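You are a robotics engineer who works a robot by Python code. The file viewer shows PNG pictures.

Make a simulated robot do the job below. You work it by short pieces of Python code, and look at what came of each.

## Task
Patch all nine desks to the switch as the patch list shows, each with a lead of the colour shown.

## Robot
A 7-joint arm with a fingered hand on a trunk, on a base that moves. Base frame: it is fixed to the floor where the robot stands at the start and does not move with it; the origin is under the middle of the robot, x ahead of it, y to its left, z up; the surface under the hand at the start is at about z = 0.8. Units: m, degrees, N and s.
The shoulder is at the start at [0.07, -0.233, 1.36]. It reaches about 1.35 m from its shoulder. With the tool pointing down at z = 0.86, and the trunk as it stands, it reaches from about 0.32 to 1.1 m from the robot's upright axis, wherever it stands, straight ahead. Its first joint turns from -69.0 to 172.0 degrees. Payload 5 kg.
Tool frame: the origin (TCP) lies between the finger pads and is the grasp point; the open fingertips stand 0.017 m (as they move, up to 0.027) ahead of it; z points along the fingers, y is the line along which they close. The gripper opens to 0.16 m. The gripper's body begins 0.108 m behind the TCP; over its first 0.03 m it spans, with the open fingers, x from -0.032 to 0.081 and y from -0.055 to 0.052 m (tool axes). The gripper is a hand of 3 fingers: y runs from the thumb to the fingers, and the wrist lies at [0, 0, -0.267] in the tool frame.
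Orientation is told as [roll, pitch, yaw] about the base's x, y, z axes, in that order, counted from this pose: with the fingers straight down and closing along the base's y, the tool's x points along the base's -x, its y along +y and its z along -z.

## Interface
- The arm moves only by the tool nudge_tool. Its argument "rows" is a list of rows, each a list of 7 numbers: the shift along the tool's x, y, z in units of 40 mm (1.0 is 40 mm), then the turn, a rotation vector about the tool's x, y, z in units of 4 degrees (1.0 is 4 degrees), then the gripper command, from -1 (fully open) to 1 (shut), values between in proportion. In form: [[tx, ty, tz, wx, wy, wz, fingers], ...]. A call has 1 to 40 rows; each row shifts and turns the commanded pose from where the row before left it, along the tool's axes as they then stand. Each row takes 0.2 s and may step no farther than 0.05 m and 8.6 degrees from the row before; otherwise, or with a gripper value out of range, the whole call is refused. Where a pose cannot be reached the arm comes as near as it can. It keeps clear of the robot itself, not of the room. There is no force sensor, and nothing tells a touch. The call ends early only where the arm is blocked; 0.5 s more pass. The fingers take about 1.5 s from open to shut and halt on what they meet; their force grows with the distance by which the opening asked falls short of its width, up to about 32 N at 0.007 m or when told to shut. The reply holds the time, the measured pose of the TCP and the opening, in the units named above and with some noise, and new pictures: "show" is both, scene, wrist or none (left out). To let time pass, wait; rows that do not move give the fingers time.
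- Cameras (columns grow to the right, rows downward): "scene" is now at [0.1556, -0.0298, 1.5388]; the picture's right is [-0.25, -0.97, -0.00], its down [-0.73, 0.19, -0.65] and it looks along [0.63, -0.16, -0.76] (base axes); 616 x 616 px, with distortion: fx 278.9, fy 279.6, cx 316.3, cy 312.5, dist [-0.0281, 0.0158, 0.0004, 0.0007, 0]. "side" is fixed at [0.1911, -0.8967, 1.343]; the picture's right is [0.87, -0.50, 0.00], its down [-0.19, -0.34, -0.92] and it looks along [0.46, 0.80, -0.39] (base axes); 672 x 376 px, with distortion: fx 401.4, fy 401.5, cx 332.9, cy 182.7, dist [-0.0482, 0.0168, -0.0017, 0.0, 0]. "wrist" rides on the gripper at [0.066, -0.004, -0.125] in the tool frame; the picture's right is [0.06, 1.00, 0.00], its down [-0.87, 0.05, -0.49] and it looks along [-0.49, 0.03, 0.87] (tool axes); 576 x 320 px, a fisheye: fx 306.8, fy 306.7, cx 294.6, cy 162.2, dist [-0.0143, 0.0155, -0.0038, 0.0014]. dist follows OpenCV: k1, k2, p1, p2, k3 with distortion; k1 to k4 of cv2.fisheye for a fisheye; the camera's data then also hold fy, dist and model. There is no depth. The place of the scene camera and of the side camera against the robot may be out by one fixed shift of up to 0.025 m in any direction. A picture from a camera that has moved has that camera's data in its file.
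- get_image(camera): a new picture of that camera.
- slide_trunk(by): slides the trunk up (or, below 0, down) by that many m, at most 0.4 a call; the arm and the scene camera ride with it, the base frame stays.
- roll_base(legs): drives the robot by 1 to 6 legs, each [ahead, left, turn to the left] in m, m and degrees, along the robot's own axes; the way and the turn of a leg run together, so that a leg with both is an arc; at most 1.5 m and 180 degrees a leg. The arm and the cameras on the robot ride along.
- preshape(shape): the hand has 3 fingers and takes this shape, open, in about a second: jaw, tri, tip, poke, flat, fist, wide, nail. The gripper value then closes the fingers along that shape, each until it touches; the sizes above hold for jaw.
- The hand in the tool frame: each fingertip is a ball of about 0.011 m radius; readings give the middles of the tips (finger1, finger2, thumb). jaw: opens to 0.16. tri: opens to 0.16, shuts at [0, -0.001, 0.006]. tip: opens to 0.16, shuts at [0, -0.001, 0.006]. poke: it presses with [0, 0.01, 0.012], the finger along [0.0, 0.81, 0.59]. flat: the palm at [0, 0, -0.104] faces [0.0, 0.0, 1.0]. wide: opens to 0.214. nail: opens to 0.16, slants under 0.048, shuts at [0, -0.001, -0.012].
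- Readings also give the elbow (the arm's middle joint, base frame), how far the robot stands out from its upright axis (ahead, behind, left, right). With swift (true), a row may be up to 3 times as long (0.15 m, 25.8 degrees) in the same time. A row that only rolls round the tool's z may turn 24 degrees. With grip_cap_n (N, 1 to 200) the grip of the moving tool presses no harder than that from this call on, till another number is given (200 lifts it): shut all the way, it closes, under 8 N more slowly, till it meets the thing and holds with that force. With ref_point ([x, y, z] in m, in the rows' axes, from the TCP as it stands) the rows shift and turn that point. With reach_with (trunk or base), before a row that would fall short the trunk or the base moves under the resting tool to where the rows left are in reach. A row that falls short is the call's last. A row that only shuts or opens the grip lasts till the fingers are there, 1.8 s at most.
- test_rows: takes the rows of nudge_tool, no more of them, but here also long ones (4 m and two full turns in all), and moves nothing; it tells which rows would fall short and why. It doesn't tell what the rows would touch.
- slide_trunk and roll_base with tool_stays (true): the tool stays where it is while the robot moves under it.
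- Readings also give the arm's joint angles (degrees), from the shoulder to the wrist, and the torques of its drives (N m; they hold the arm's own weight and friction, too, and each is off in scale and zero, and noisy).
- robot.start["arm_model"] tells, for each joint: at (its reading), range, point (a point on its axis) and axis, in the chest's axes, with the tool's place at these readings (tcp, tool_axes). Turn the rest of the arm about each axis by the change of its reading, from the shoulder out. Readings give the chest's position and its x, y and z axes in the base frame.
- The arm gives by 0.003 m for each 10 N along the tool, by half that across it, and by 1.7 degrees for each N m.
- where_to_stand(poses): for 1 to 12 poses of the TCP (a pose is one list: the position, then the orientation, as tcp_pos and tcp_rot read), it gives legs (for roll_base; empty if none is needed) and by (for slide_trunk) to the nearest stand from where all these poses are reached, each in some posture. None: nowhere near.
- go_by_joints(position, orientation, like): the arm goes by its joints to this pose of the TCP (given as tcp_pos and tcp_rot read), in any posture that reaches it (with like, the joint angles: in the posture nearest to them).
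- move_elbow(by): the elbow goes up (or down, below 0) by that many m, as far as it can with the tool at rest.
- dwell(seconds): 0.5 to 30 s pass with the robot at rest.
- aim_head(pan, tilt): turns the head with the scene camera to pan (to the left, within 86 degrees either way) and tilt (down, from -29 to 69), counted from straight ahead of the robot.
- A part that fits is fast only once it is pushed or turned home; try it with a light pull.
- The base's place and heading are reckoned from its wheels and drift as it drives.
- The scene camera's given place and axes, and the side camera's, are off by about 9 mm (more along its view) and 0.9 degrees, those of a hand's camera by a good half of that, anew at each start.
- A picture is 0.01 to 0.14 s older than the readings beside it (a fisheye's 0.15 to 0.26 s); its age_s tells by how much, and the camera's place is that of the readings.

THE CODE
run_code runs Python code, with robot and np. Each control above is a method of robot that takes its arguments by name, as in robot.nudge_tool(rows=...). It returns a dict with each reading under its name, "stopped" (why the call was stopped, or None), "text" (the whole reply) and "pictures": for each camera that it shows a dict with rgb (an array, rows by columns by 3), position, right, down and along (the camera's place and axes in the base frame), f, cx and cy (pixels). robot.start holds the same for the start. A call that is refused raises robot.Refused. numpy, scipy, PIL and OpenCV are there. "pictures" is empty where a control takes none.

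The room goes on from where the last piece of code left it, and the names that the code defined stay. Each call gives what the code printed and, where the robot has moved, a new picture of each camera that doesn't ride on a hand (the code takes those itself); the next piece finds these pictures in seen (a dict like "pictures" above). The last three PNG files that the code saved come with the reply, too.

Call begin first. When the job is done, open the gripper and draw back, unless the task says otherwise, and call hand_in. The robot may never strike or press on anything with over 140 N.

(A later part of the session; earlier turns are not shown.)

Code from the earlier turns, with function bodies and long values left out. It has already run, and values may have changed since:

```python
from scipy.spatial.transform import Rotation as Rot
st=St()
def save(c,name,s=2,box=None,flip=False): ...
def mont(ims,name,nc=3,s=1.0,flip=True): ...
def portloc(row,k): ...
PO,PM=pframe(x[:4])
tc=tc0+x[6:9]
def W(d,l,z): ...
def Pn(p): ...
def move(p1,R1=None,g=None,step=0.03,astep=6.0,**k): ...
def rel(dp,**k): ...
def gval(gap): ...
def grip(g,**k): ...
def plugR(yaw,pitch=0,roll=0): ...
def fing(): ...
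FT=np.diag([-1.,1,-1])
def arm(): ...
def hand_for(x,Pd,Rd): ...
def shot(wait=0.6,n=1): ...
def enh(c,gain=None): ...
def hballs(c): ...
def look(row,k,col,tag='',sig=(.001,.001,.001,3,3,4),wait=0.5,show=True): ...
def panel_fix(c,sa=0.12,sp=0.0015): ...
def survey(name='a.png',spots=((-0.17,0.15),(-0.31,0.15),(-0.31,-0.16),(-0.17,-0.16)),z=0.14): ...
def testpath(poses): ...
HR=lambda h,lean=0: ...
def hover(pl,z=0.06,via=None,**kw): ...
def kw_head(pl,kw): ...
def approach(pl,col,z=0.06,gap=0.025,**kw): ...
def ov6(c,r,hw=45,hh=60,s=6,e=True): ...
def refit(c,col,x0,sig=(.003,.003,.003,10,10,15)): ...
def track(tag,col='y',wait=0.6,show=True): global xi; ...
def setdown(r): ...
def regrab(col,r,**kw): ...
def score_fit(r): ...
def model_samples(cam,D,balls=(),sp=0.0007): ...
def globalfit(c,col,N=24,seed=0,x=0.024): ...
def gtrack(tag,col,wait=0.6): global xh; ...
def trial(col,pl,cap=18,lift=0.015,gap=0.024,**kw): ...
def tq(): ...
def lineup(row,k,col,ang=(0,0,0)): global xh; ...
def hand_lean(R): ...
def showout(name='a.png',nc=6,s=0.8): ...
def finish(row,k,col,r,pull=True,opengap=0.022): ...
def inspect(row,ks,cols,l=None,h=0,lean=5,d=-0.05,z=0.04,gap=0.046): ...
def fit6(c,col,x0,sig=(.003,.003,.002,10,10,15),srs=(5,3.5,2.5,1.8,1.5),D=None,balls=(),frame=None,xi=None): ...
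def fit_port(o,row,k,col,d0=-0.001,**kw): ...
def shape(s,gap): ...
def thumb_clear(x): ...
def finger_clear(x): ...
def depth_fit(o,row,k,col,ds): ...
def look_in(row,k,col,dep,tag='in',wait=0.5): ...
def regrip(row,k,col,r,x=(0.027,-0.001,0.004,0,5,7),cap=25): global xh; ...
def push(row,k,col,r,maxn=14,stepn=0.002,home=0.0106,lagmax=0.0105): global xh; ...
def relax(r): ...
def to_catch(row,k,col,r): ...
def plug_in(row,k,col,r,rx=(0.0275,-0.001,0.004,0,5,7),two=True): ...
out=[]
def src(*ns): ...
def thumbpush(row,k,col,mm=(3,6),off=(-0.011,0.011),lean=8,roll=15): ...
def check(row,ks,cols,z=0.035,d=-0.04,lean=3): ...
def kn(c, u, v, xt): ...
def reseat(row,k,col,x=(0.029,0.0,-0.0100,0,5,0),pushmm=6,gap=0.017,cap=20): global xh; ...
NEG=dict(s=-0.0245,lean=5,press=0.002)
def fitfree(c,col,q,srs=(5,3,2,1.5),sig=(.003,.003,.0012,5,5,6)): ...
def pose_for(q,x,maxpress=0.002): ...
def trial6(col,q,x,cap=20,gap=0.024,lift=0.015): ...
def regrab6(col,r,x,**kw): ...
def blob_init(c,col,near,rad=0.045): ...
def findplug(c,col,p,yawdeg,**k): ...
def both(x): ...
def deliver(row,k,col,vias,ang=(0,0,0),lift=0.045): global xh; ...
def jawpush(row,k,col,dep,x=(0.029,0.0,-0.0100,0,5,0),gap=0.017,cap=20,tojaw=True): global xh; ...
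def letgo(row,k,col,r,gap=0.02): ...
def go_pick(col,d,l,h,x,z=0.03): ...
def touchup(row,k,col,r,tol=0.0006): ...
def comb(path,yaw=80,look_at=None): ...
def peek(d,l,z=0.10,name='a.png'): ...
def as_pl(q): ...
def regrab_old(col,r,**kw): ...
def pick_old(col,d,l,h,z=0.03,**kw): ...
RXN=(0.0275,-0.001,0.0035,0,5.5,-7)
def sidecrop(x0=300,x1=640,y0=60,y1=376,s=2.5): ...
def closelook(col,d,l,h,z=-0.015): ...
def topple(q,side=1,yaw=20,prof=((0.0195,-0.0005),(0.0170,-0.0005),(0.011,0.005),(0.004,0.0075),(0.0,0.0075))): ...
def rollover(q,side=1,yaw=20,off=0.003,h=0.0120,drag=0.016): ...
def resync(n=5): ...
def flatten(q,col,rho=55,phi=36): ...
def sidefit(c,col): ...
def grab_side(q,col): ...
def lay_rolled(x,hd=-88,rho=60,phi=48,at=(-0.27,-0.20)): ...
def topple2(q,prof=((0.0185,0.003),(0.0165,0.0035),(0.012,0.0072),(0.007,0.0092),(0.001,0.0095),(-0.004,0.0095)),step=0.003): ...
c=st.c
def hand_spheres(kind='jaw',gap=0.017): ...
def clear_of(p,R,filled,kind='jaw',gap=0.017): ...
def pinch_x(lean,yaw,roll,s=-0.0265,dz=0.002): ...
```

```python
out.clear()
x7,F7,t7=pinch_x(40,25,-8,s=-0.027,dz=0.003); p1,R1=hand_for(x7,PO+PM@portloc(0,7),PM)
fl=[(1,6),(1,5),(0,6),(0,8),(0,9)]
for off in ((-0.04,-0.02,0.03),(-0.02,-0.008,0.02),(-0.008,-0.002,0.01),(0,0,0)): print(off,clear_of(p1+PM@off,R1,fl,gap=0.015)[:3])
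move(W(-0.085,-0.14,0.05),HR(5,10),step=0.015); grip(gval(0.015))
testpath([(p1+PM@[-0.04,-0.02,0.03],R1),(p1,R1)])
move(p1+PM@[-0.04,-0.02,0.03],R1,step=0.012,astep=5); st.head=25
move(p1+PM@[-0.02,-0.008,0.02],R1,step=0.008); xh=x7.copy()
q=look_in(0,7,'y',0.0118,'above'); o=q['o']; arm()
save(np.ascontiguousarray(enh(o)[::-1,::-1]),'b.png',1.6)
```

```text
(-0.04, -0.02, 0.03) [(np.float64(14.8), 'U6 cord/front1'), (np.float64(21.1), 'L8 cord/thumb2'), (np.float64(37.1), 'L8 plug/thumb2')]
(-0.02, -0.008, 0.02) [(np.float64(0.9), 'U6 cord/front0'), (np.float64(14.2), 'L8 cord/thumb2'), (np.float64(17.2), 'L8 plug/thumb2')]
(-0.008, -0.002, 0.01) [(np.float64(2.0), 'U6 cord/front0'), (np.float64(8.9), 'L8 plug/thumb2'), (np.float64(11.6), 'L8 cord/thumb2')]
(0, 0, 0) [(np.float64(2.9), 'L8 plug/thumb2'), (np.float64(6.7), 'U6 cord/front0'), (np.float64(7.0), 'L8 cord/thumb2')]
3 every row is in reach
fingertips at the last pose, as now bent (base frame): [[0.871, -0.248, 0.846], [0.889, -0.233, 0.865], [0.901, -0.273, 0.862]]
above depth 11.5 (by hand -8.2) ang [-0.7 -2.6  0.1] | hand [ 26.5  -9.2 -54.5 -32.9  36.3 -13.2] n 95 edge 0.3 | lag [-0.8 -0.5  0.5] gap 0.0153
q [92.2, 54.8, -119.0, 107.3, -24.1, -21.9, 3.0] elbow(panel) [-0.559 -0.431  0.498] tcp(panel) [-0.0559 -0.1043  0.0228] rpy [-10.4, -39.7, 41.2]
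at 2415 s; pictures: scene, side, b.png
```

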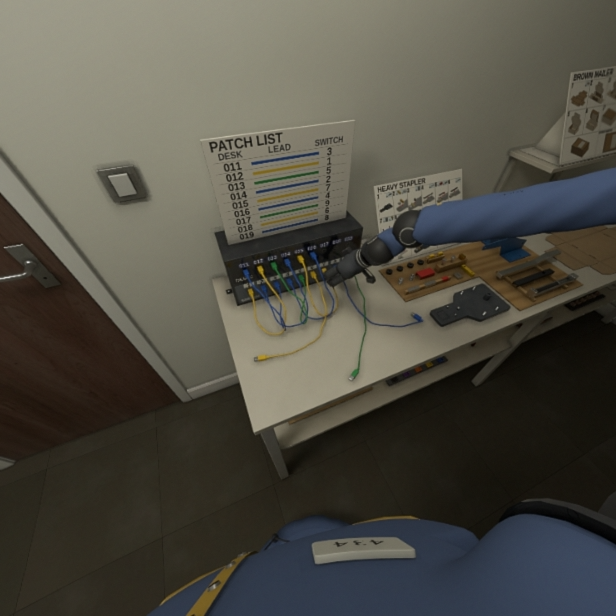

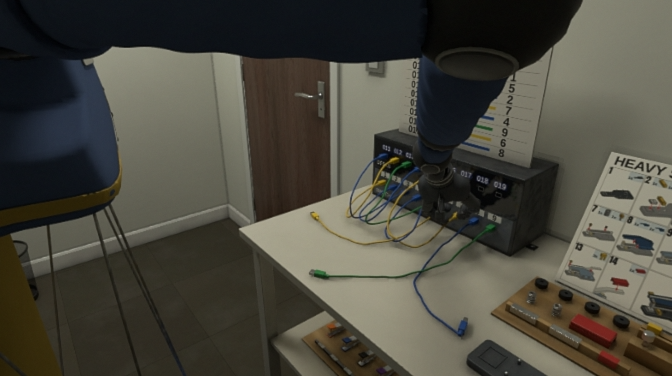

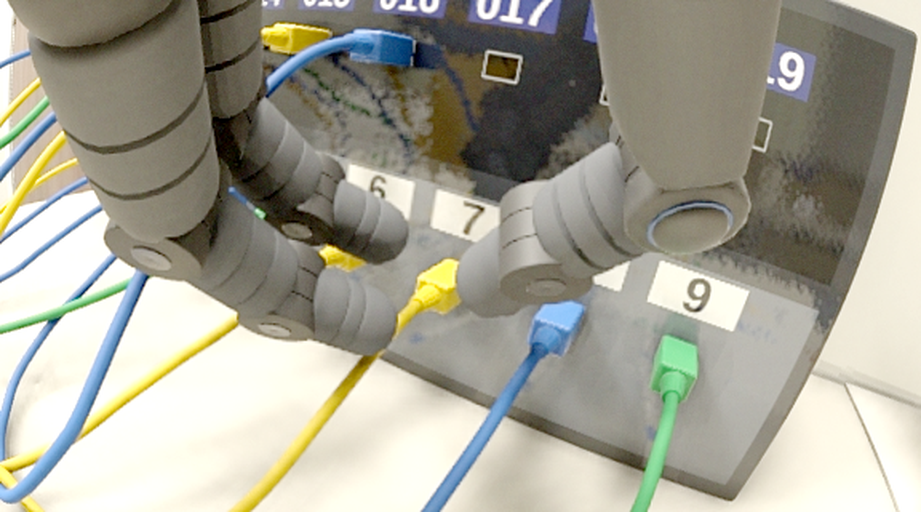

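```python
out.clear()
move(st.p+(p1+PM@[-0.007,-0.002,0.008]-o['tcp']),R1@o['R'].T@st.R,step=0.005,free=False)
o=panel_fix(shot()); move(st.p+(p1-o['tcp']),step=0.003,free=False)
r=look_in(0,7,'y',0.0118,'placed'); st.lag0=(r['o']['tcp']-st.p)@PM; st.tq0=tq(); fing(); ims=[r['o']]
grip(1.0,grip_cap_n=12,free=False); robot.dwell(seconds=0.5); r=look_in(0,7,'y',0.0118,'gripped'); fing(); print('      dtq',np.round(tq()-st.tq0,2)[3:]); ims.append(r['o'])
rel((0.004,0,0),free=False,step=0.002); r=look_in(0,7,'y',0.012,'push'); fing(); print('      dtq',np.round(tq()-st.tq0,2)[3:]); ims.append(r['o'])
mont([np.ascontiguousarray(enh(o_)[::-1,::-1][60:260,180:420]) for o_ in ims],'b.png',3,2.5,flip=False)
```

```text
placed depth 10.8 (by hand 12.6) ang [-0.3 -4.4  0.1] | hand [ 21.8 -10.8 -24.2 -31.4  34.4 -12.5] n 94 edge 0.6 | lag [-1.  -0.2  1.7] gap 0.0142
[-0.3  1.3  1.4] 0.0142 [[15.0, 17.1, 6.5], [-15.6, 18.7, 7.0], [-0.5, -20.3, 5.3]]
gripped depth 11.9 (by hand 12.9) ang [ 2.8 -1.7 -0.3] | hand [ 22.8 -11.1 -24.3 -28.2  37.9 -10.8] n 37 edge 0.5 | lag [-0.8 -0.2  0.8] gap 0.0055
[-1.  -0.3  1.1] 0.0055 [[15.3, 8.1, 5.0], [-15.6, 11.6, 6.4], [-0.2, -14.1, 4.0]]
      dtq [-0.5   0.31 -0.11  0.01]
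push depth 11.2 (by hand 14.1) ang [ 1.3 -3.6  0.4] | hand [ 21.7 -10.  -23.1 -29.7  35.7 -11.1] n 41 edge 0.6 | lag [-3.5 -0.7  0.9] gap 0.0055
[-3.  -0.6  0.2] 0.0055 [[14.7, 7.0, 5.4], [-15.6, 11.6, 6.4], [-0.2, -14.1, 4.0]]
      dtq [-2.17  1.66 -0.67 -0.02]
at 2421 s; pictures: scene, side, b.png
```

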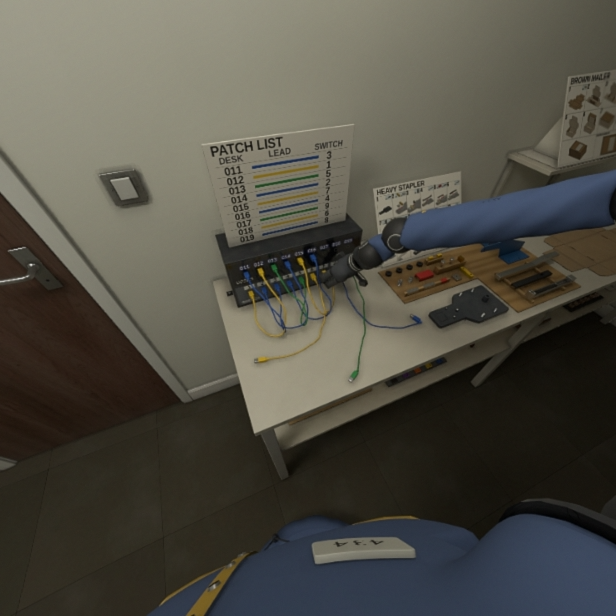

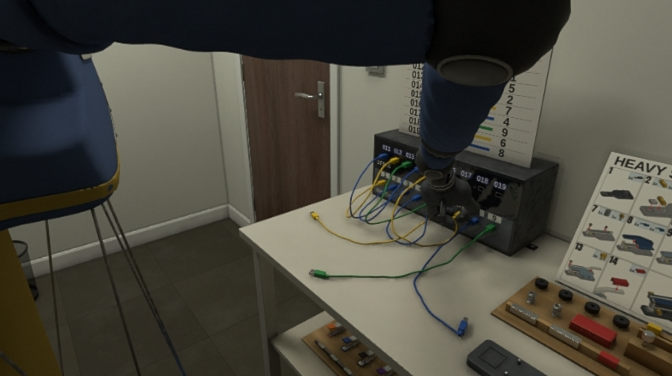

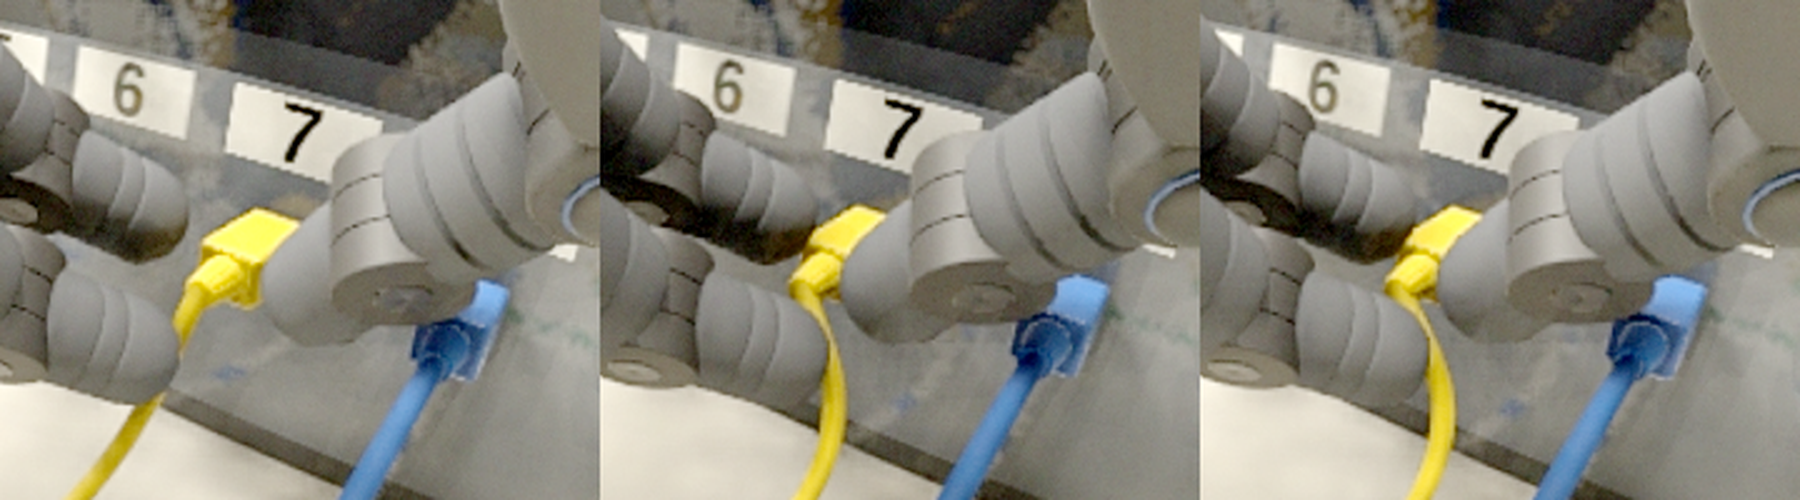

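```python
out.clear()
rel((0.003,0,0),free=False,step=0.002); r=look_in(0,7,'y',0.012,'push'); fing(); print('      dtq',np.round(tq()-st.tq0,2)[3:])
lag=-((r['o']['tcp']-st.p)@PM-st.lag0)[0]; rel((-lag+0.001,0,0),free=False,step=0.003)
grip(gval(0.015),free=False); rel((-0.002,0,0.003),free=False); rel((-0.006,-0.003,0.010),step=0.004); rel((-0.012,-0.008,0.012),step=0.006); rel((-0.02,-0.015,0.01),step=0.008)
out.clear(); grip(gval(0.04))
for k,col in ((7,'y'),(8,'b'),(9,'g')):
    move(W(-0.085,portloc(0,k)[1]-0.052,0.04),HR(33,3),step=0.015); q=look_in(0,k,col,0.0122,'L%d'%k)
    if k==7: q6=look_in(0,6,'y',0.0122,'L6'); save(np.ascontiguousarray(enh(q['o'])[::-1,::-1]),'b.png',1.6)
st.head=33; showout('a.png',6,0.8)
```

```text
push depth 11.3 (by hand 15.2) ang [ 2.  -3.7  0.1] | hand [ 21.3  -9.3 -22.3 -28.7  35.5 -10.8] n 49 edge 0.6 | lag [-5.4 -1.   0.7] gap 0.0058
[-3.7 -0.9  0.8] 0.0058 [[14.7, 7.0, 5.4], [-14.6, 14.0, 5.8], [0.1, -13.8, 3.7]]
      dtq [-3.47  2.8  -1.01  0.05]
L7 depth 12.4 (by hand -48.5) ang [ 1.6 -0.1 -0. ] | hand [ 97.8  -2.6 -46.2 -31.6   2.3  -1.8] n 160 edge 0.7 | lag [-0.4 -0.2  1.2] gap 0.0395
L6 depth 12.4 (by hand -48.4) ang [-0.3 -0.4  1.4] | hand [123.1  36.  -47.4 -33.5   1.9  -0.5] n 163 edge 0.7 | lag [-0.3 -0.2  0.9] gap 0.0395
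L8 depth 12.5 (by hand -47.7) ang [-0.2 -0.7 -1.4] | hand [ 97.2  -2.6 -45.5 -33.4   1.6  -3.2] n 160 edge 0.7 | lag [ 0.2 -0.6  0.6] gap 0.0395
L9 depth 12.5 (by hand -47.7) ang [ 0.2 -0.4  0. ] | hand [ 97.2  -2.3 -45.8 -33.    2.   -1.8] n 162 edge 0.7 | lag [ 0.1 -0.6  0.7] gap 0.0395
at 2437 s; pictures: scene, side, b.png, a.png
```

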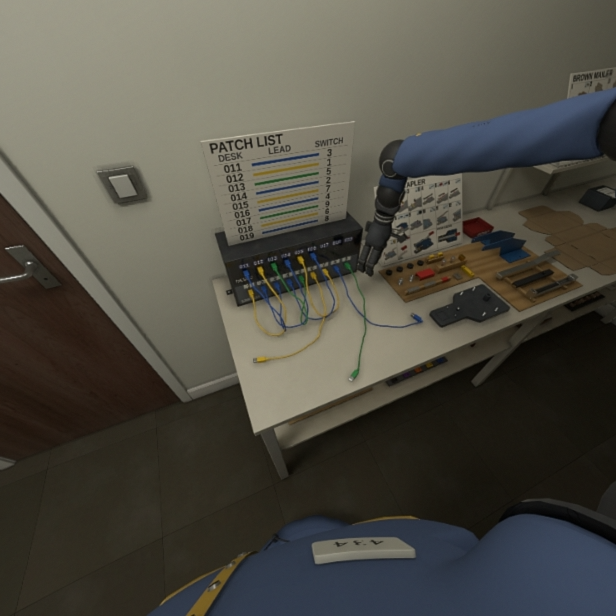

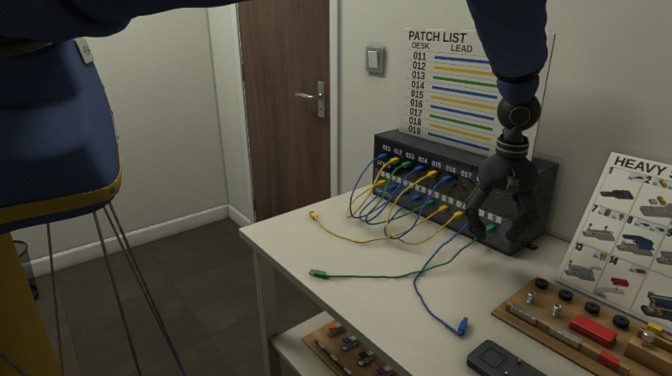

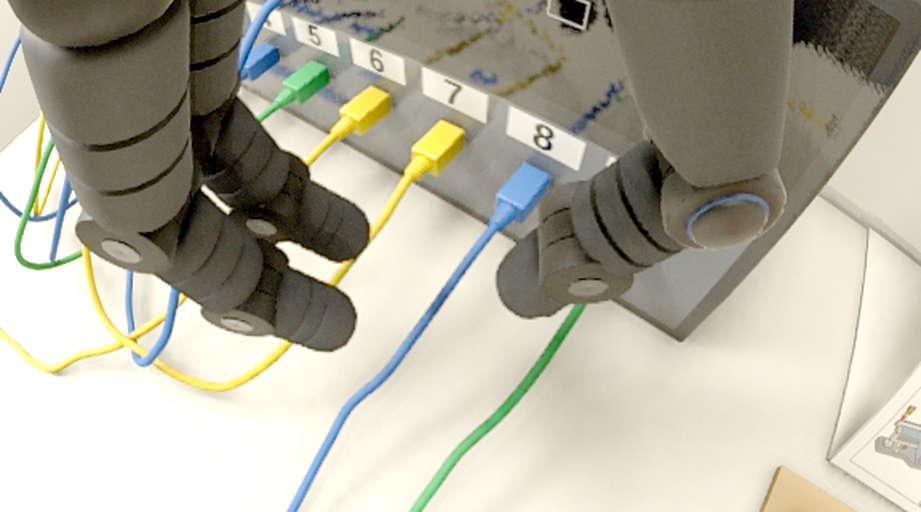

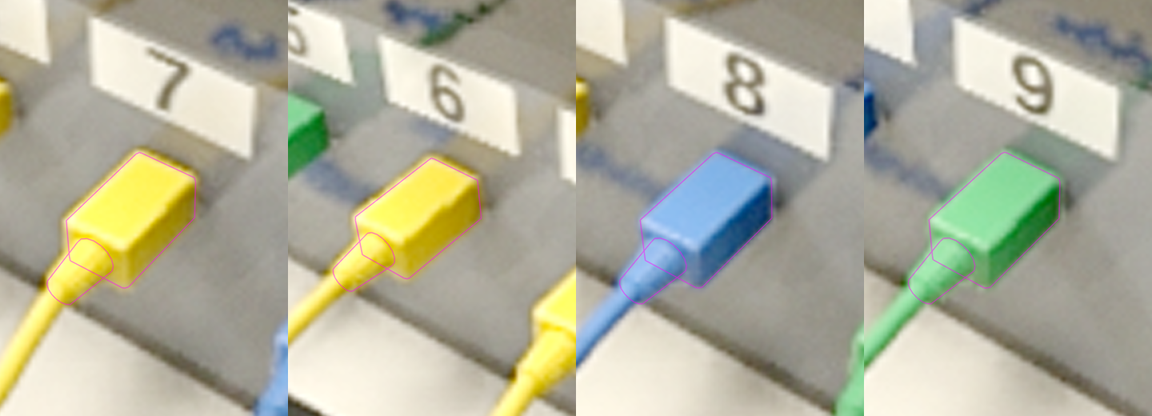

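```python
move(W(-0.15,-0.22,0.15),HR(0,5)); st.head=0; shape('nail',0.16)
survey(spots=((-0.17,-0.18),(-0.35,-0.20),(-0.35,0.10)),z=0.15); st.head=0
```

```text
at 2448 s; pictures: scene, side, a.png
```

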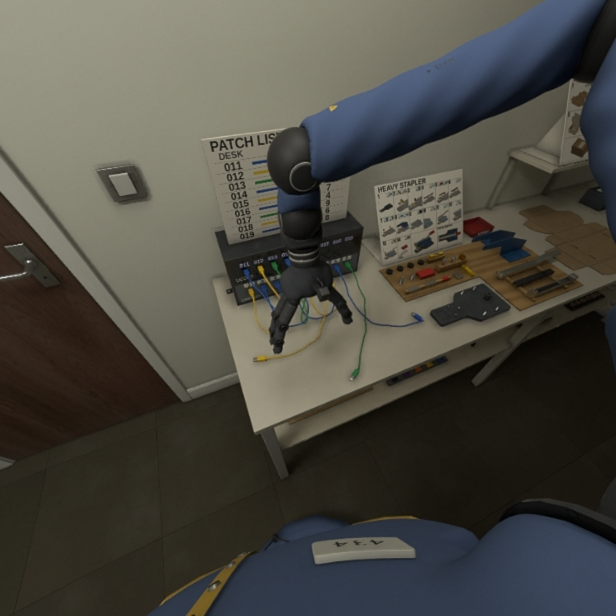

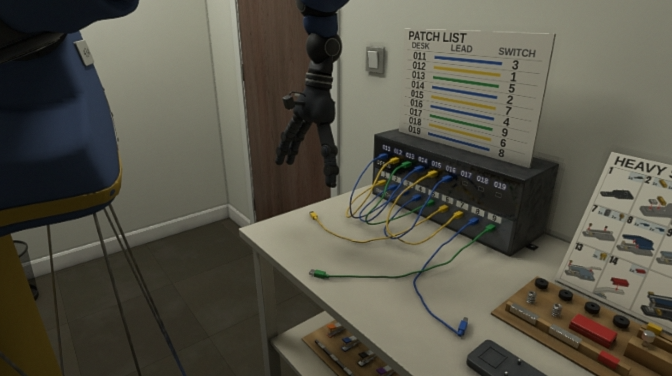

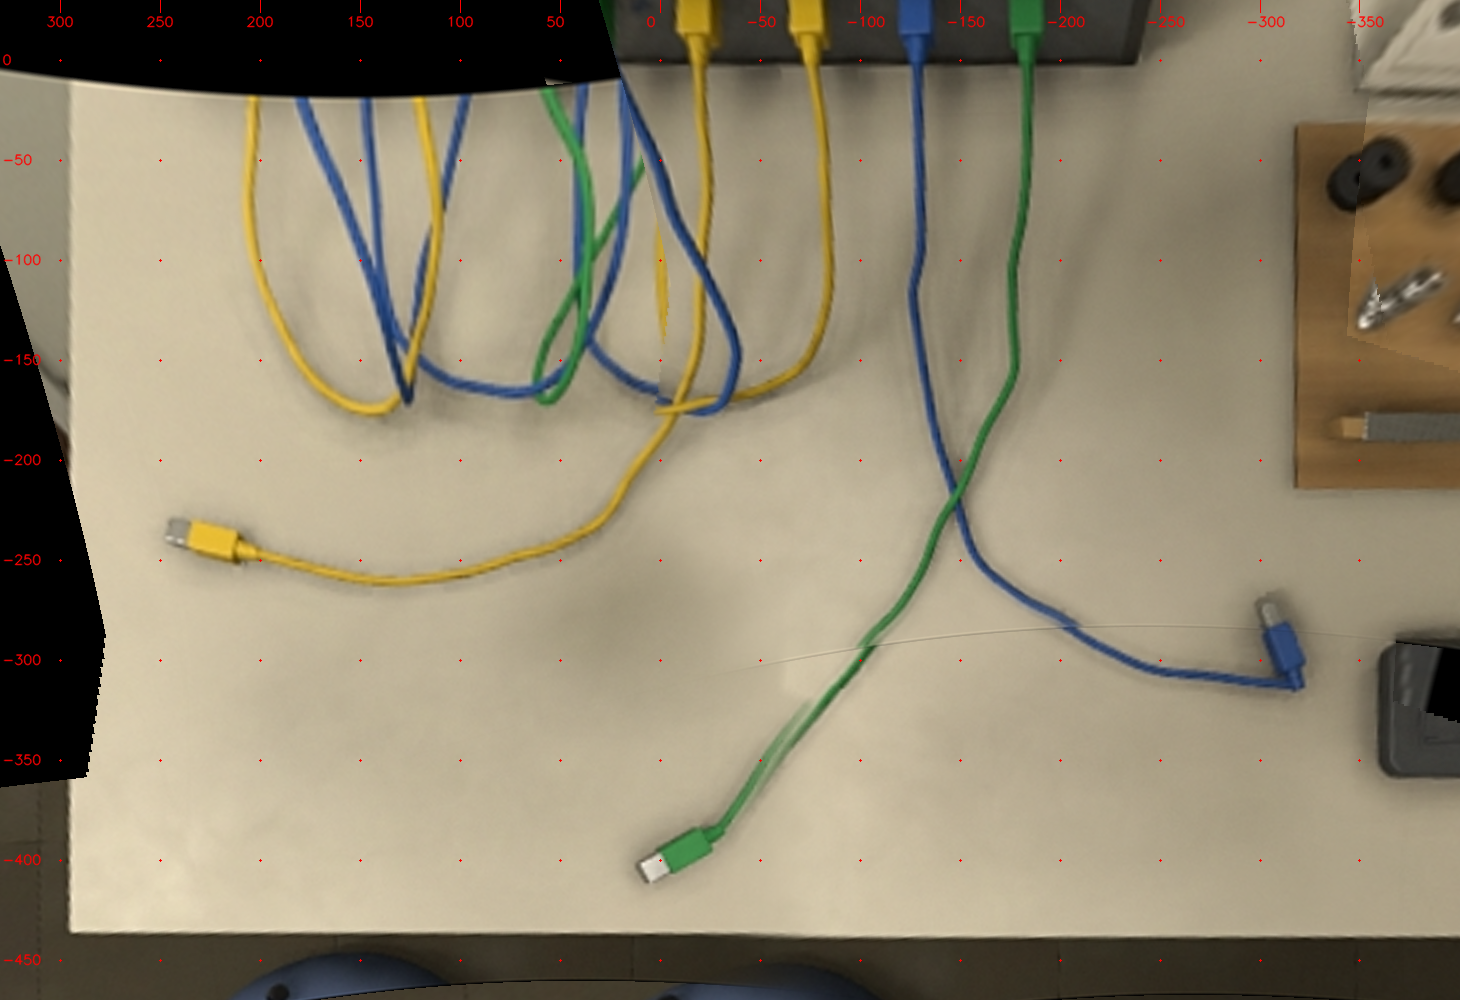

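```python
out.clear()
r=pick_old('g',-0.394,-0.012,118,**NEG); arm(); showout('a.png',2,1)
```

```text
found [-403.17   -0.94  -53.89] ypr [119.9   0.7  -1.2] n 159 rms 0.19 123
[-0.2 -0.7  1.9] 0.0238 [[15.1, 22.6, -12.9], [-14.4, 22.2, -12.3], [-0.1, -24.3, -13.1]]
open [22.89 -0.32  4.5 ] ypr [ 0.2  5.4 -0.4] n 155 rms 0.19
firm 86 [26.83 -4.99  1.96] ypr [-17.4  -0.4  -5.4] n 112 rms 0.22 spread 1 [0. 0. 0. 0. 0. 0.] gap 0.0066 [ 11.9  13.5 -15.9]
clear -1.8 5.8
q [95.9, 48.2, -125.1, 127.3, -59.8, -10.8, -55.4] elbow(panel) [-0.51  -0.398  0.509] tcp(panel) [-0.3924 -0.022  -0.0482] rpy [0.1, -5.0, 128.9]
at 2467 s; pictures: scene, side, a.png
```

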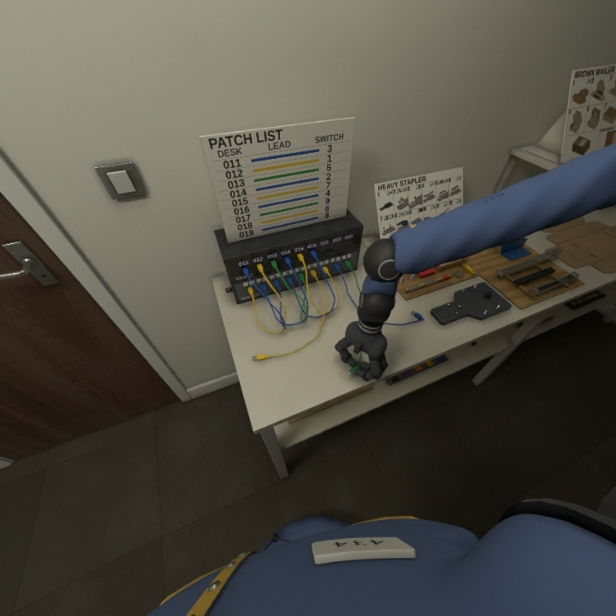

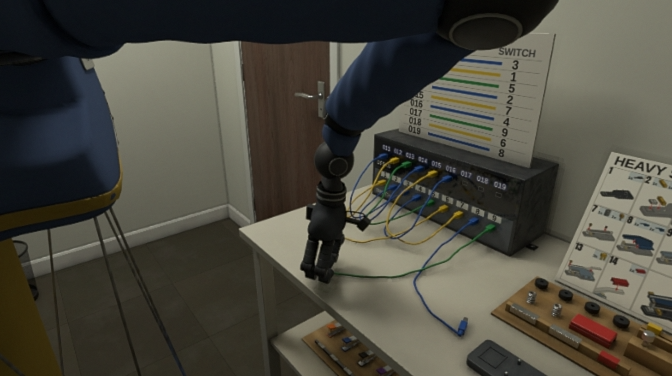

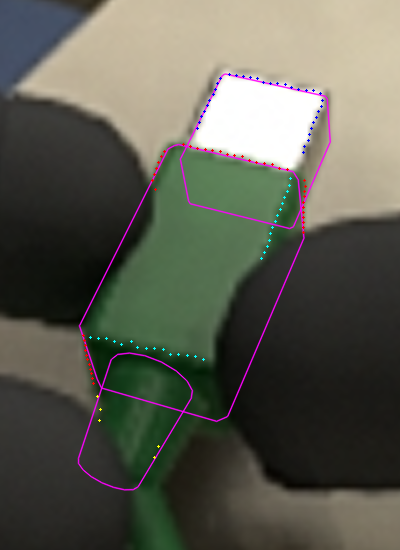

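```python
out.clear()
r=deliver(1,7,'g',vias=[(-0.36,-0.01,0.06,105),(-0.28,-0.02,0.13,70),(-0.19,-0.06,0.14,38),(-0.12,-0.095,0.125,19)],ang=(1.5,0,1.0))
showout('a.png',5,0.8)
```

```text
carried 60 [27.37 -3.58  2.33] ypr [-12.7  -3.6   0.4] n 81 rms 0.19 spread 2 [0.4 0.2 0.5 0.8 0.4 0.2] gap 0.0064 [ 11.9  13.5 -15.9]
   clear thumb 3.2 fingers 2.8
far tip [-23.11  -2.98   6.34] (ref [-22.3   -1.03   5.63] ) ang [-0.2  0.8 -0.4] | hand [26.14 -4.9   3.17] ypr [-14.3  -2.9  -0.8] n 92 rms 0.14 | lag [ 0.  -1.1  1.4] nd 12 gap 0.0059
9 tip [-9.96 -0.64 -0.45] (ref [-9.55  0.21 -0.84] ) ang [0.5 0.5 1.1] | hand [26.03 -4.9   3.37] ypr [-14.4  -2.5  -0.4] n 94 rms 0.19 | lag [-0.5 -0.7  0.4] nd 9 gap 0.0059
4 tip [-4.39 -0.27  0.64] (ref [-4.01  0.35  0.29] ) ang [ 1.2  0.8 -0.2] | hand [25.8  -5.    3.56] ypr [-14.6  -2.3  -1.2] n 88 rms 0.11 | lag [-0.5 -0.5  0.9] nd 6 gap 0.0059
1 tip [-1.82 -0.65  0.75] (ref [-1.46 -0.14  0.24] ) ang [ 1.1  0.5 -0.1] | hand [25.69 -5.03  3.76] ypr [-14.6  -2.5  -1.2] n 87 rms 0.16 | lag [-1.  -0.7  1.1] nd 7 gap 0.0059
    dtq [ 0.1   0.91 -0.63 -0.59  0.03 -0.01  0.03]
at 2483 s; pictures: scene, side, a.png
```

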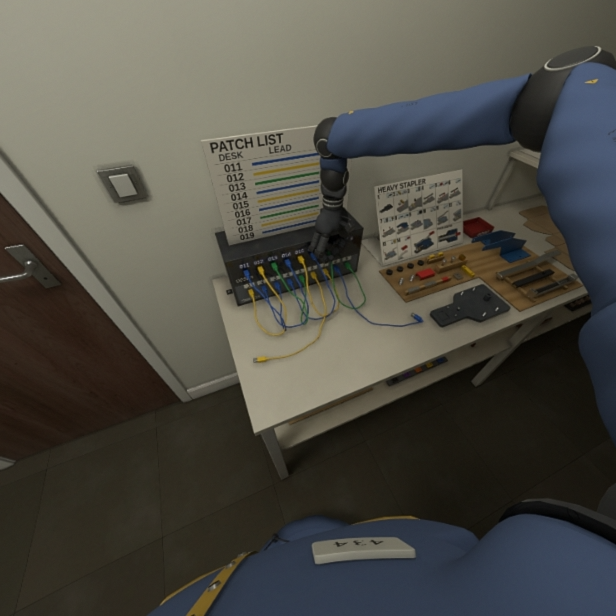

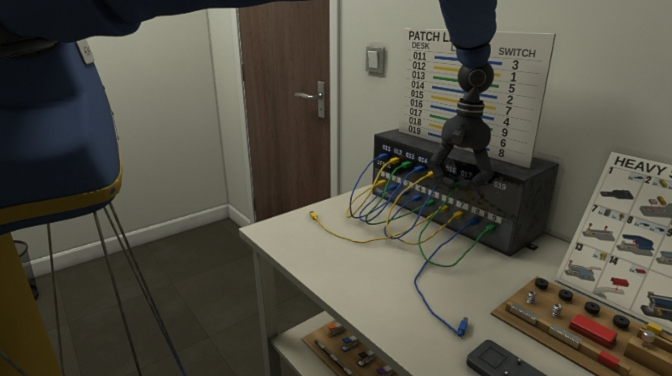

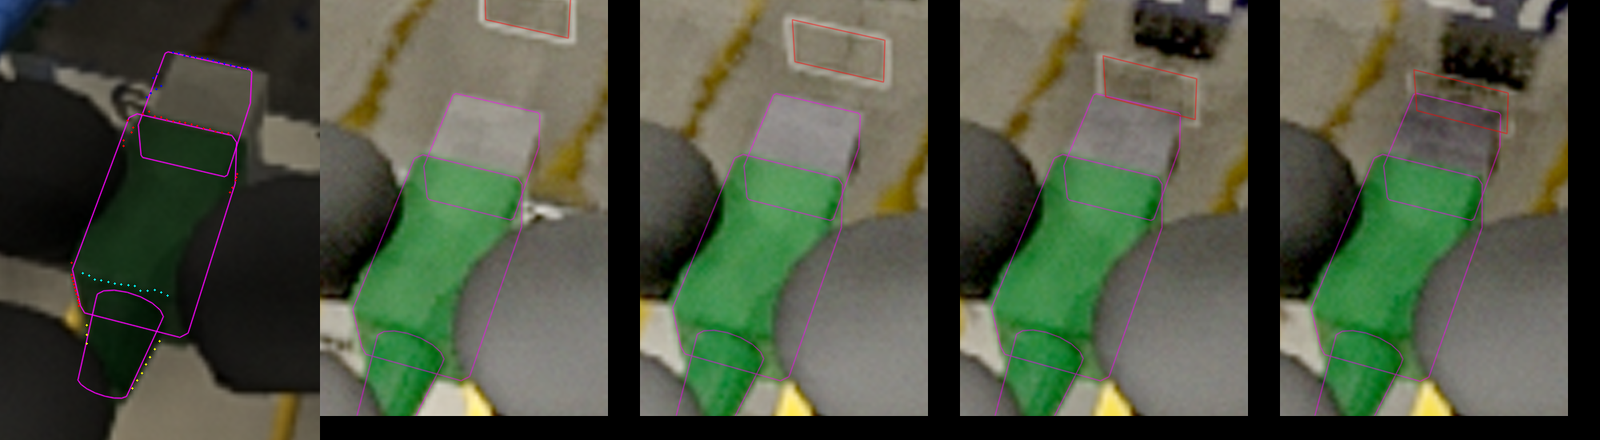

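```python
out.clear(); xh=0.25*xh+0.75*r['x']
r=look(1,7,'g','again'); r=touchup(1,7,'g',r,tol=0.0005)
print(np.round(tq()-st.tq0,2))
r,ok=to_catch(1,7,'g',r); print(ok)
out[:]=out[-10:]; showout('a.png',5,0.8)
```

```text
again tip [-1.99 -0.62  0.88] (ref [-1.74 -0.45  0.63] ) ang [ 1.2  0.8 -0.2] | hand [25.51 -5.03  3.94] ypr [-14.6  -2.3  -1.3] n 82 rms 0.18 | lag [-1.  -0.6  1.1] nd 7 gap 0.0059
touch tip [-1.5  -0.34 -0.03] (ref [-1.26 -0.28 -0.14] ) ang [1.4 1.  0.2] | hand [25.55 -4.98  3.85] ypr [-14.4  -2.   -0.9] n 90 rms 0.14 | lag [-0.5 -0.9  1. ] nd 6 gap 0.0059
[ 0.6   1.35 -0.6  -0.53  0.    0.04 -0.03]
enter tip [-0.26 -0.78  0.42] (ref [ 0.08 -0.63  0.28] ) ang [ 1.3  1.2 -0.5] | hand [25.44 -5.    3.92] ypr [-14.5  -1.8  -1.6] n 90 rms 0.13 | lag [-1.2 -1.4  1.4] nd 6 gap 0.0059
      lean -3.1 extra lag 0.7 dtq [-0.67  0.02 -0.04  0.  ]
enter tip [1.75 0.02 0.05] (ref [ 2.07  0.2  -0.22] ) ang [ 1.2  1.2 -0.3] | hand [25.44 -5.02  4.04] ypr [-14.6  -1.9  -1.4] n 83 rms 0.15 | lag [-1.2 -1.   1.1] nd 4 gap 0.0059
      lean -3.1 extra lag 0.7 dtq [-0.61  0.1  -0.1   0.03]
in depth 2.8 (by hand 3.2) ang [1.3 0.7 0. ] | hand [ 25.3  -5.1   3.9 -14.5  -2.4  -1.2] n 66 edge 0.9 | lag [-2.  -0.5  0.9] gap 0.0047
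      lean -3.1 extra lag 1.5 dtq [-0.98  1.32 -0.39  0.04]
in depth 4.0 (by hand 4.4) ang [ 1.   1.1 -0.4] | hand [ 25.2  -5.    3.9 -14.6  -1.6  -1.6] n 70 edge 0.9 | lag [-2.7 -0.6  0.8] gap 0.0044
      lean -2.8 extra lag 2.2 dtq [-2.77  2.76 -1.5  -0.03]
in depth 4.8 (by hand 5.1) ang [ 0.6  0.  -1.3] | hand [ 25.   -4.9   4.1 -14.8  -2.6  -2.6] n 78 edge 0.8 | lag [-3.8 -0.5  0.6] gap 0.0043
      lean -2.6 extra lag 3.3 dtq [-3.99  3.55 -1.69 -0.18]
in depth 5.1 (by hand 5.3) ang [ 0.5  0.8 -0.7] | hand [ 25.1  -4.9   4.  -14.7  -1.9  -1.9] n 68 edge 0.8 | lag [-5.5 -0.4  0.7] gap 0.0044
      lean -2.6 extra lag 4.9 dtq [-4.73  4.62 -2.36 -0.2 ]
catch
at 2490 s; pictures: scene, side, a.png
```

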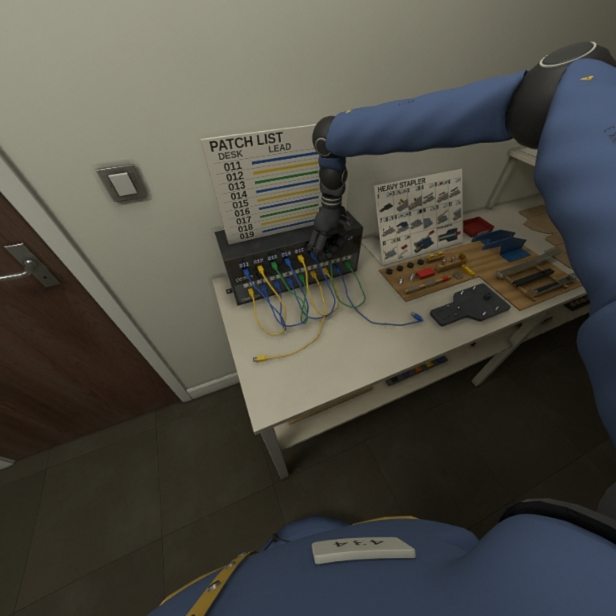

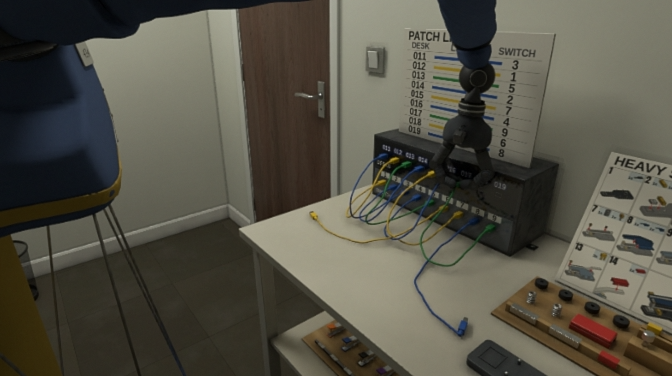

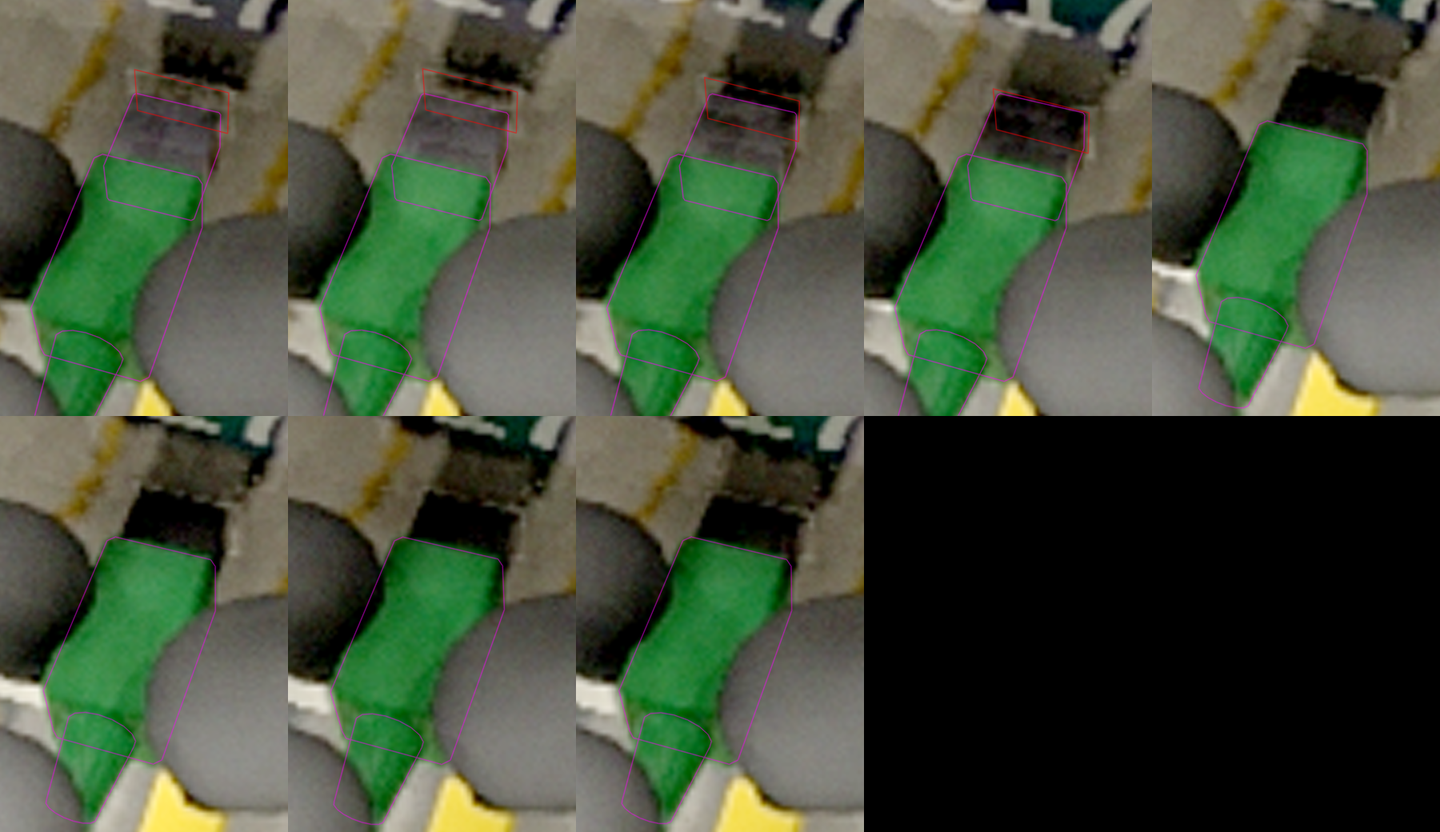

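```python
out.clear()
rel((-0.004,0,0),free=False,step=0.002)
piv=PO+PM@portloc(1,7); dR=PM@plugR(-3,-3,0)@PM.T; o=panel_fix(shot())
move(st.p+(dR-np.eye(3))@(o['tcp']-piv),dR@st.R,free=False,astep=1.5)
r=look_in(1,7,'g',0.005,'swung'); print(np.round(tq()-st.tq0,2)[3:])
r,ok=push(1,7,'g',r,maxn=3); print(ok)
showout('a.png',5,0.8)
```

```text
swung depth 4.8 (by hand 4.9) ang [-1.2 -0.7 -0.4] | hand [ 25.   -4.9   3.6 -13.9  -0.5  -1.9] n 59 edge 0.9 | lag [-1.8 -0.9  1.6] gap 0.0044
[-1.33  0.99 -0.71  0.05]
in depth 6.1 (by hand 6.4) ang [-1.1 -0.4  0.4] | hand [ 24.9  -4.8   3.7 -13.9  -0.4  -1. ] n 58 edge 0.8 | lag [-2.3 -1.   1.6] gap 0.0044
      lean 0.1 extra lag 1.8 dtq [-2.39  2.14 -1.28  0.1 ]
in depth 6.7 (by hand 6.9) ang [-0.7 -0.2  0.2] | hand [ 24.8  -4.7   3.7 -13.5  -0.2  -1.3] n 55 edge 0.8 | lag [-3.6 -1.1  1.5] gap 0.0044
      lean 0.1 extra lag 3.1 dtq [-3.07  2.96 -1.74  0.1 ]
in depth 7.4 (by hand 7.7) ang [-0.6 -0.2 -0.4] | hand [ 24.7  -4.6   3.8 -13.5  -0.1  -1.9] n 59 edge 0.8 | lag [-4.7 -1.1  1.4] gap 0.0044
      lean 0.2 extra lag 4.2 dtq [-4.14  4.35 -2.36  0.15]
steps
at 2496 s; pictures: scene, side, a.png
```

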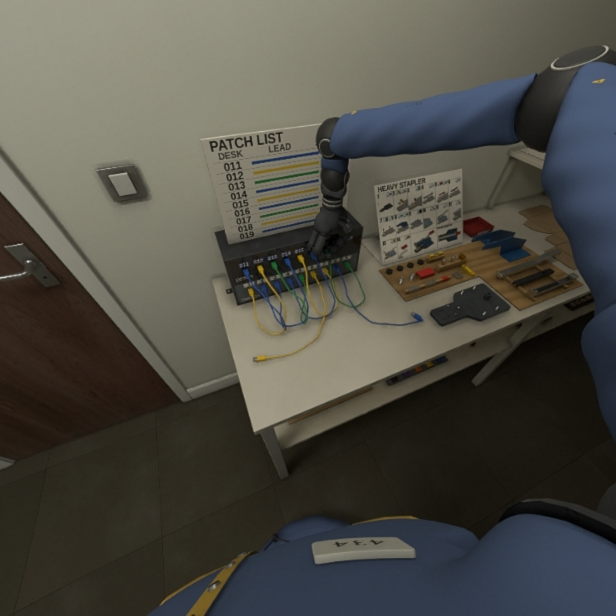

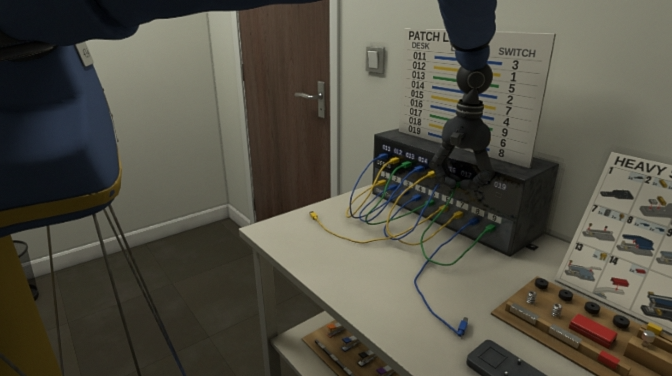

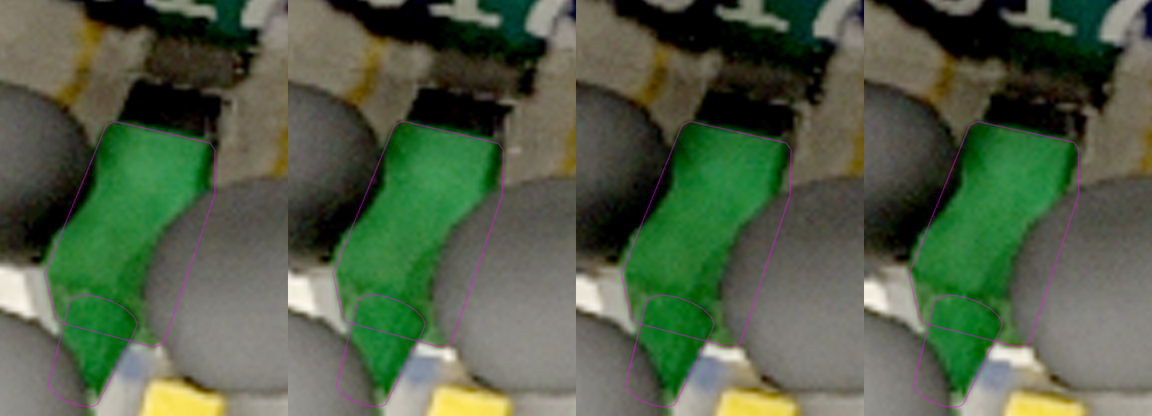

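```python
out.clear()
relax(r); grip(gval(0.022),free=False); r=look_in(1,7,'g',r['tip'][0]+0.001,'open')
r=regrip(1,7,'g',r,x=RXN); r,ok=push(1,7,'g',r,home=0.011); print(ok)
if ok=='home': finish(1,7,'g',r,pull=False)
out[:]=out[-10:]; showout('a.png',5,0.8)
```

```text
open depth 7.1 (by hand 7.8) ang [-0.4 -0.1 -1.8] | hand [ 24.3  -3.9   3.1 -13.    0.   -3.2] n 153 edge 0.7 | lag [-0.3 -1.7  2. ] gap 0.0238
placed depth 7.3 (by hand 7.1) ang [-0.4  0.3 -0.8] | hand [27.7 -2.3  4.2 -0.6  5.7 -8. ] n 119 edge 0.8 | lag [-0.3 -0.1  1.5] gap 0.0229
placed depth 7.1 (by hand 7.1) ang [-0.6  0.3 -0.9] | hand [27.6 -1.3  4.3 -0.8  5.6 -8. ] n 119 edge 0.8 | lag [-0.4  0.2  0.8] gap 0.023
gripped depth 7.1 (by hand 6.8) ang [ 0.5  0.8 -0.9] | hand [28.  -1.2  4.5  0.3  6.2 -7.8] n 70 edge 0.8 | lag [-0.6  0.3  0.4] gap 0.0032
in depth 7.4 (by hand 7.5) ang [-1.   1.4 -0.2] | hand [27.9 -1.   4.1 -1.4  6.6 -7.3] n 63 edge 0.8 | lag [-2.3  0.1  0.8] gap 0.0016
      lean 5.4 extra lag 1.9 dtq [-2.18  1.82 -1.3   0.05]
in depth 8.1 (by hand 8.4) ang [-1.4  1.4 -1.5] | hand [27.7 -1.1  4.7 -1.9  6.7 -8.6] n 65 edge 0.7 | lag [-3.4  0.3  0.3] gap 0.0016
      lean 5.4 extra lag 3.0 dtq [-3.21  2.65 -1.84  0.03]
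in depth 9.0 (by hand 9.3) ang [-1.7 -1.4 -0.1] | hand [27.5 -1.2  4.6 -1.8  3.9 -7.1] n 54 edge 0.7 | lag [-4.3  0.1  0.4] gap 0.0016
      lean 5.5 extra lag 4.0 dtq [-4.2   3.51 -2.34  0.07]
in depth 12.7 (by hand 12.6) ang [-1.5  1.1 -0.8] | hand [27.8 -1.2  4.8 -1.9  6.5 -7.9] n 63 edge 0.6 | lag [-2.8  0.1  0.1] gap 0.0013
      lean 5.6 extra lag 2.5 dtq [-3.04  2.85 -1.55  0.03]
in depth 12.5 (by hand 13.0) ang [-1.3  1.  -0.9] | hand [27.3 -1.3  5.  -1.7  6.3 -8. ] n 56 edge 0.7 | lag [-4.6  0.3 -0. ] gap 0.0013
      lean 5.5 extra lag 4.2 dtq [-3.93  4.79 -2.29  0.06]
in depth 12.6 (by hand 12.9) ang [-1.4  1.2 -1.4] | hand [27.2 -1.2  5.1 -1.9  6.6 -8.5] n 63 edge 0.7 | lag [-6.3  0.3 -0.2] gap 0.0013
      lean 5.6 extra lag 6.0 dtq [-5.04  5.81 -2.81  0.06]
in depth 12.9 (by hand 13.1) ang [-1.1  0.3  0.1] | hand [27.2 -1.   4.9 -1.5  5.8 -6.9] n 62 edge 0.6 | lag [-8. -0. -0.] gap 0.0012
      lean 5.7 extra lag 7.6 dtq [-7.11  7.95 -3.72  0.08]
HOME
home
open depth 12.7 (by hand 14.3) ang [-1.4 -0.8 -1.8] | hand [25.7 -1.3  5.1 -1.3  4.6 -8.9] n 121 edge 0.8 | lag [0.9 0.1 0.1] gap 0.0223
at 2516 s; pictures: scene, side, a.png
```

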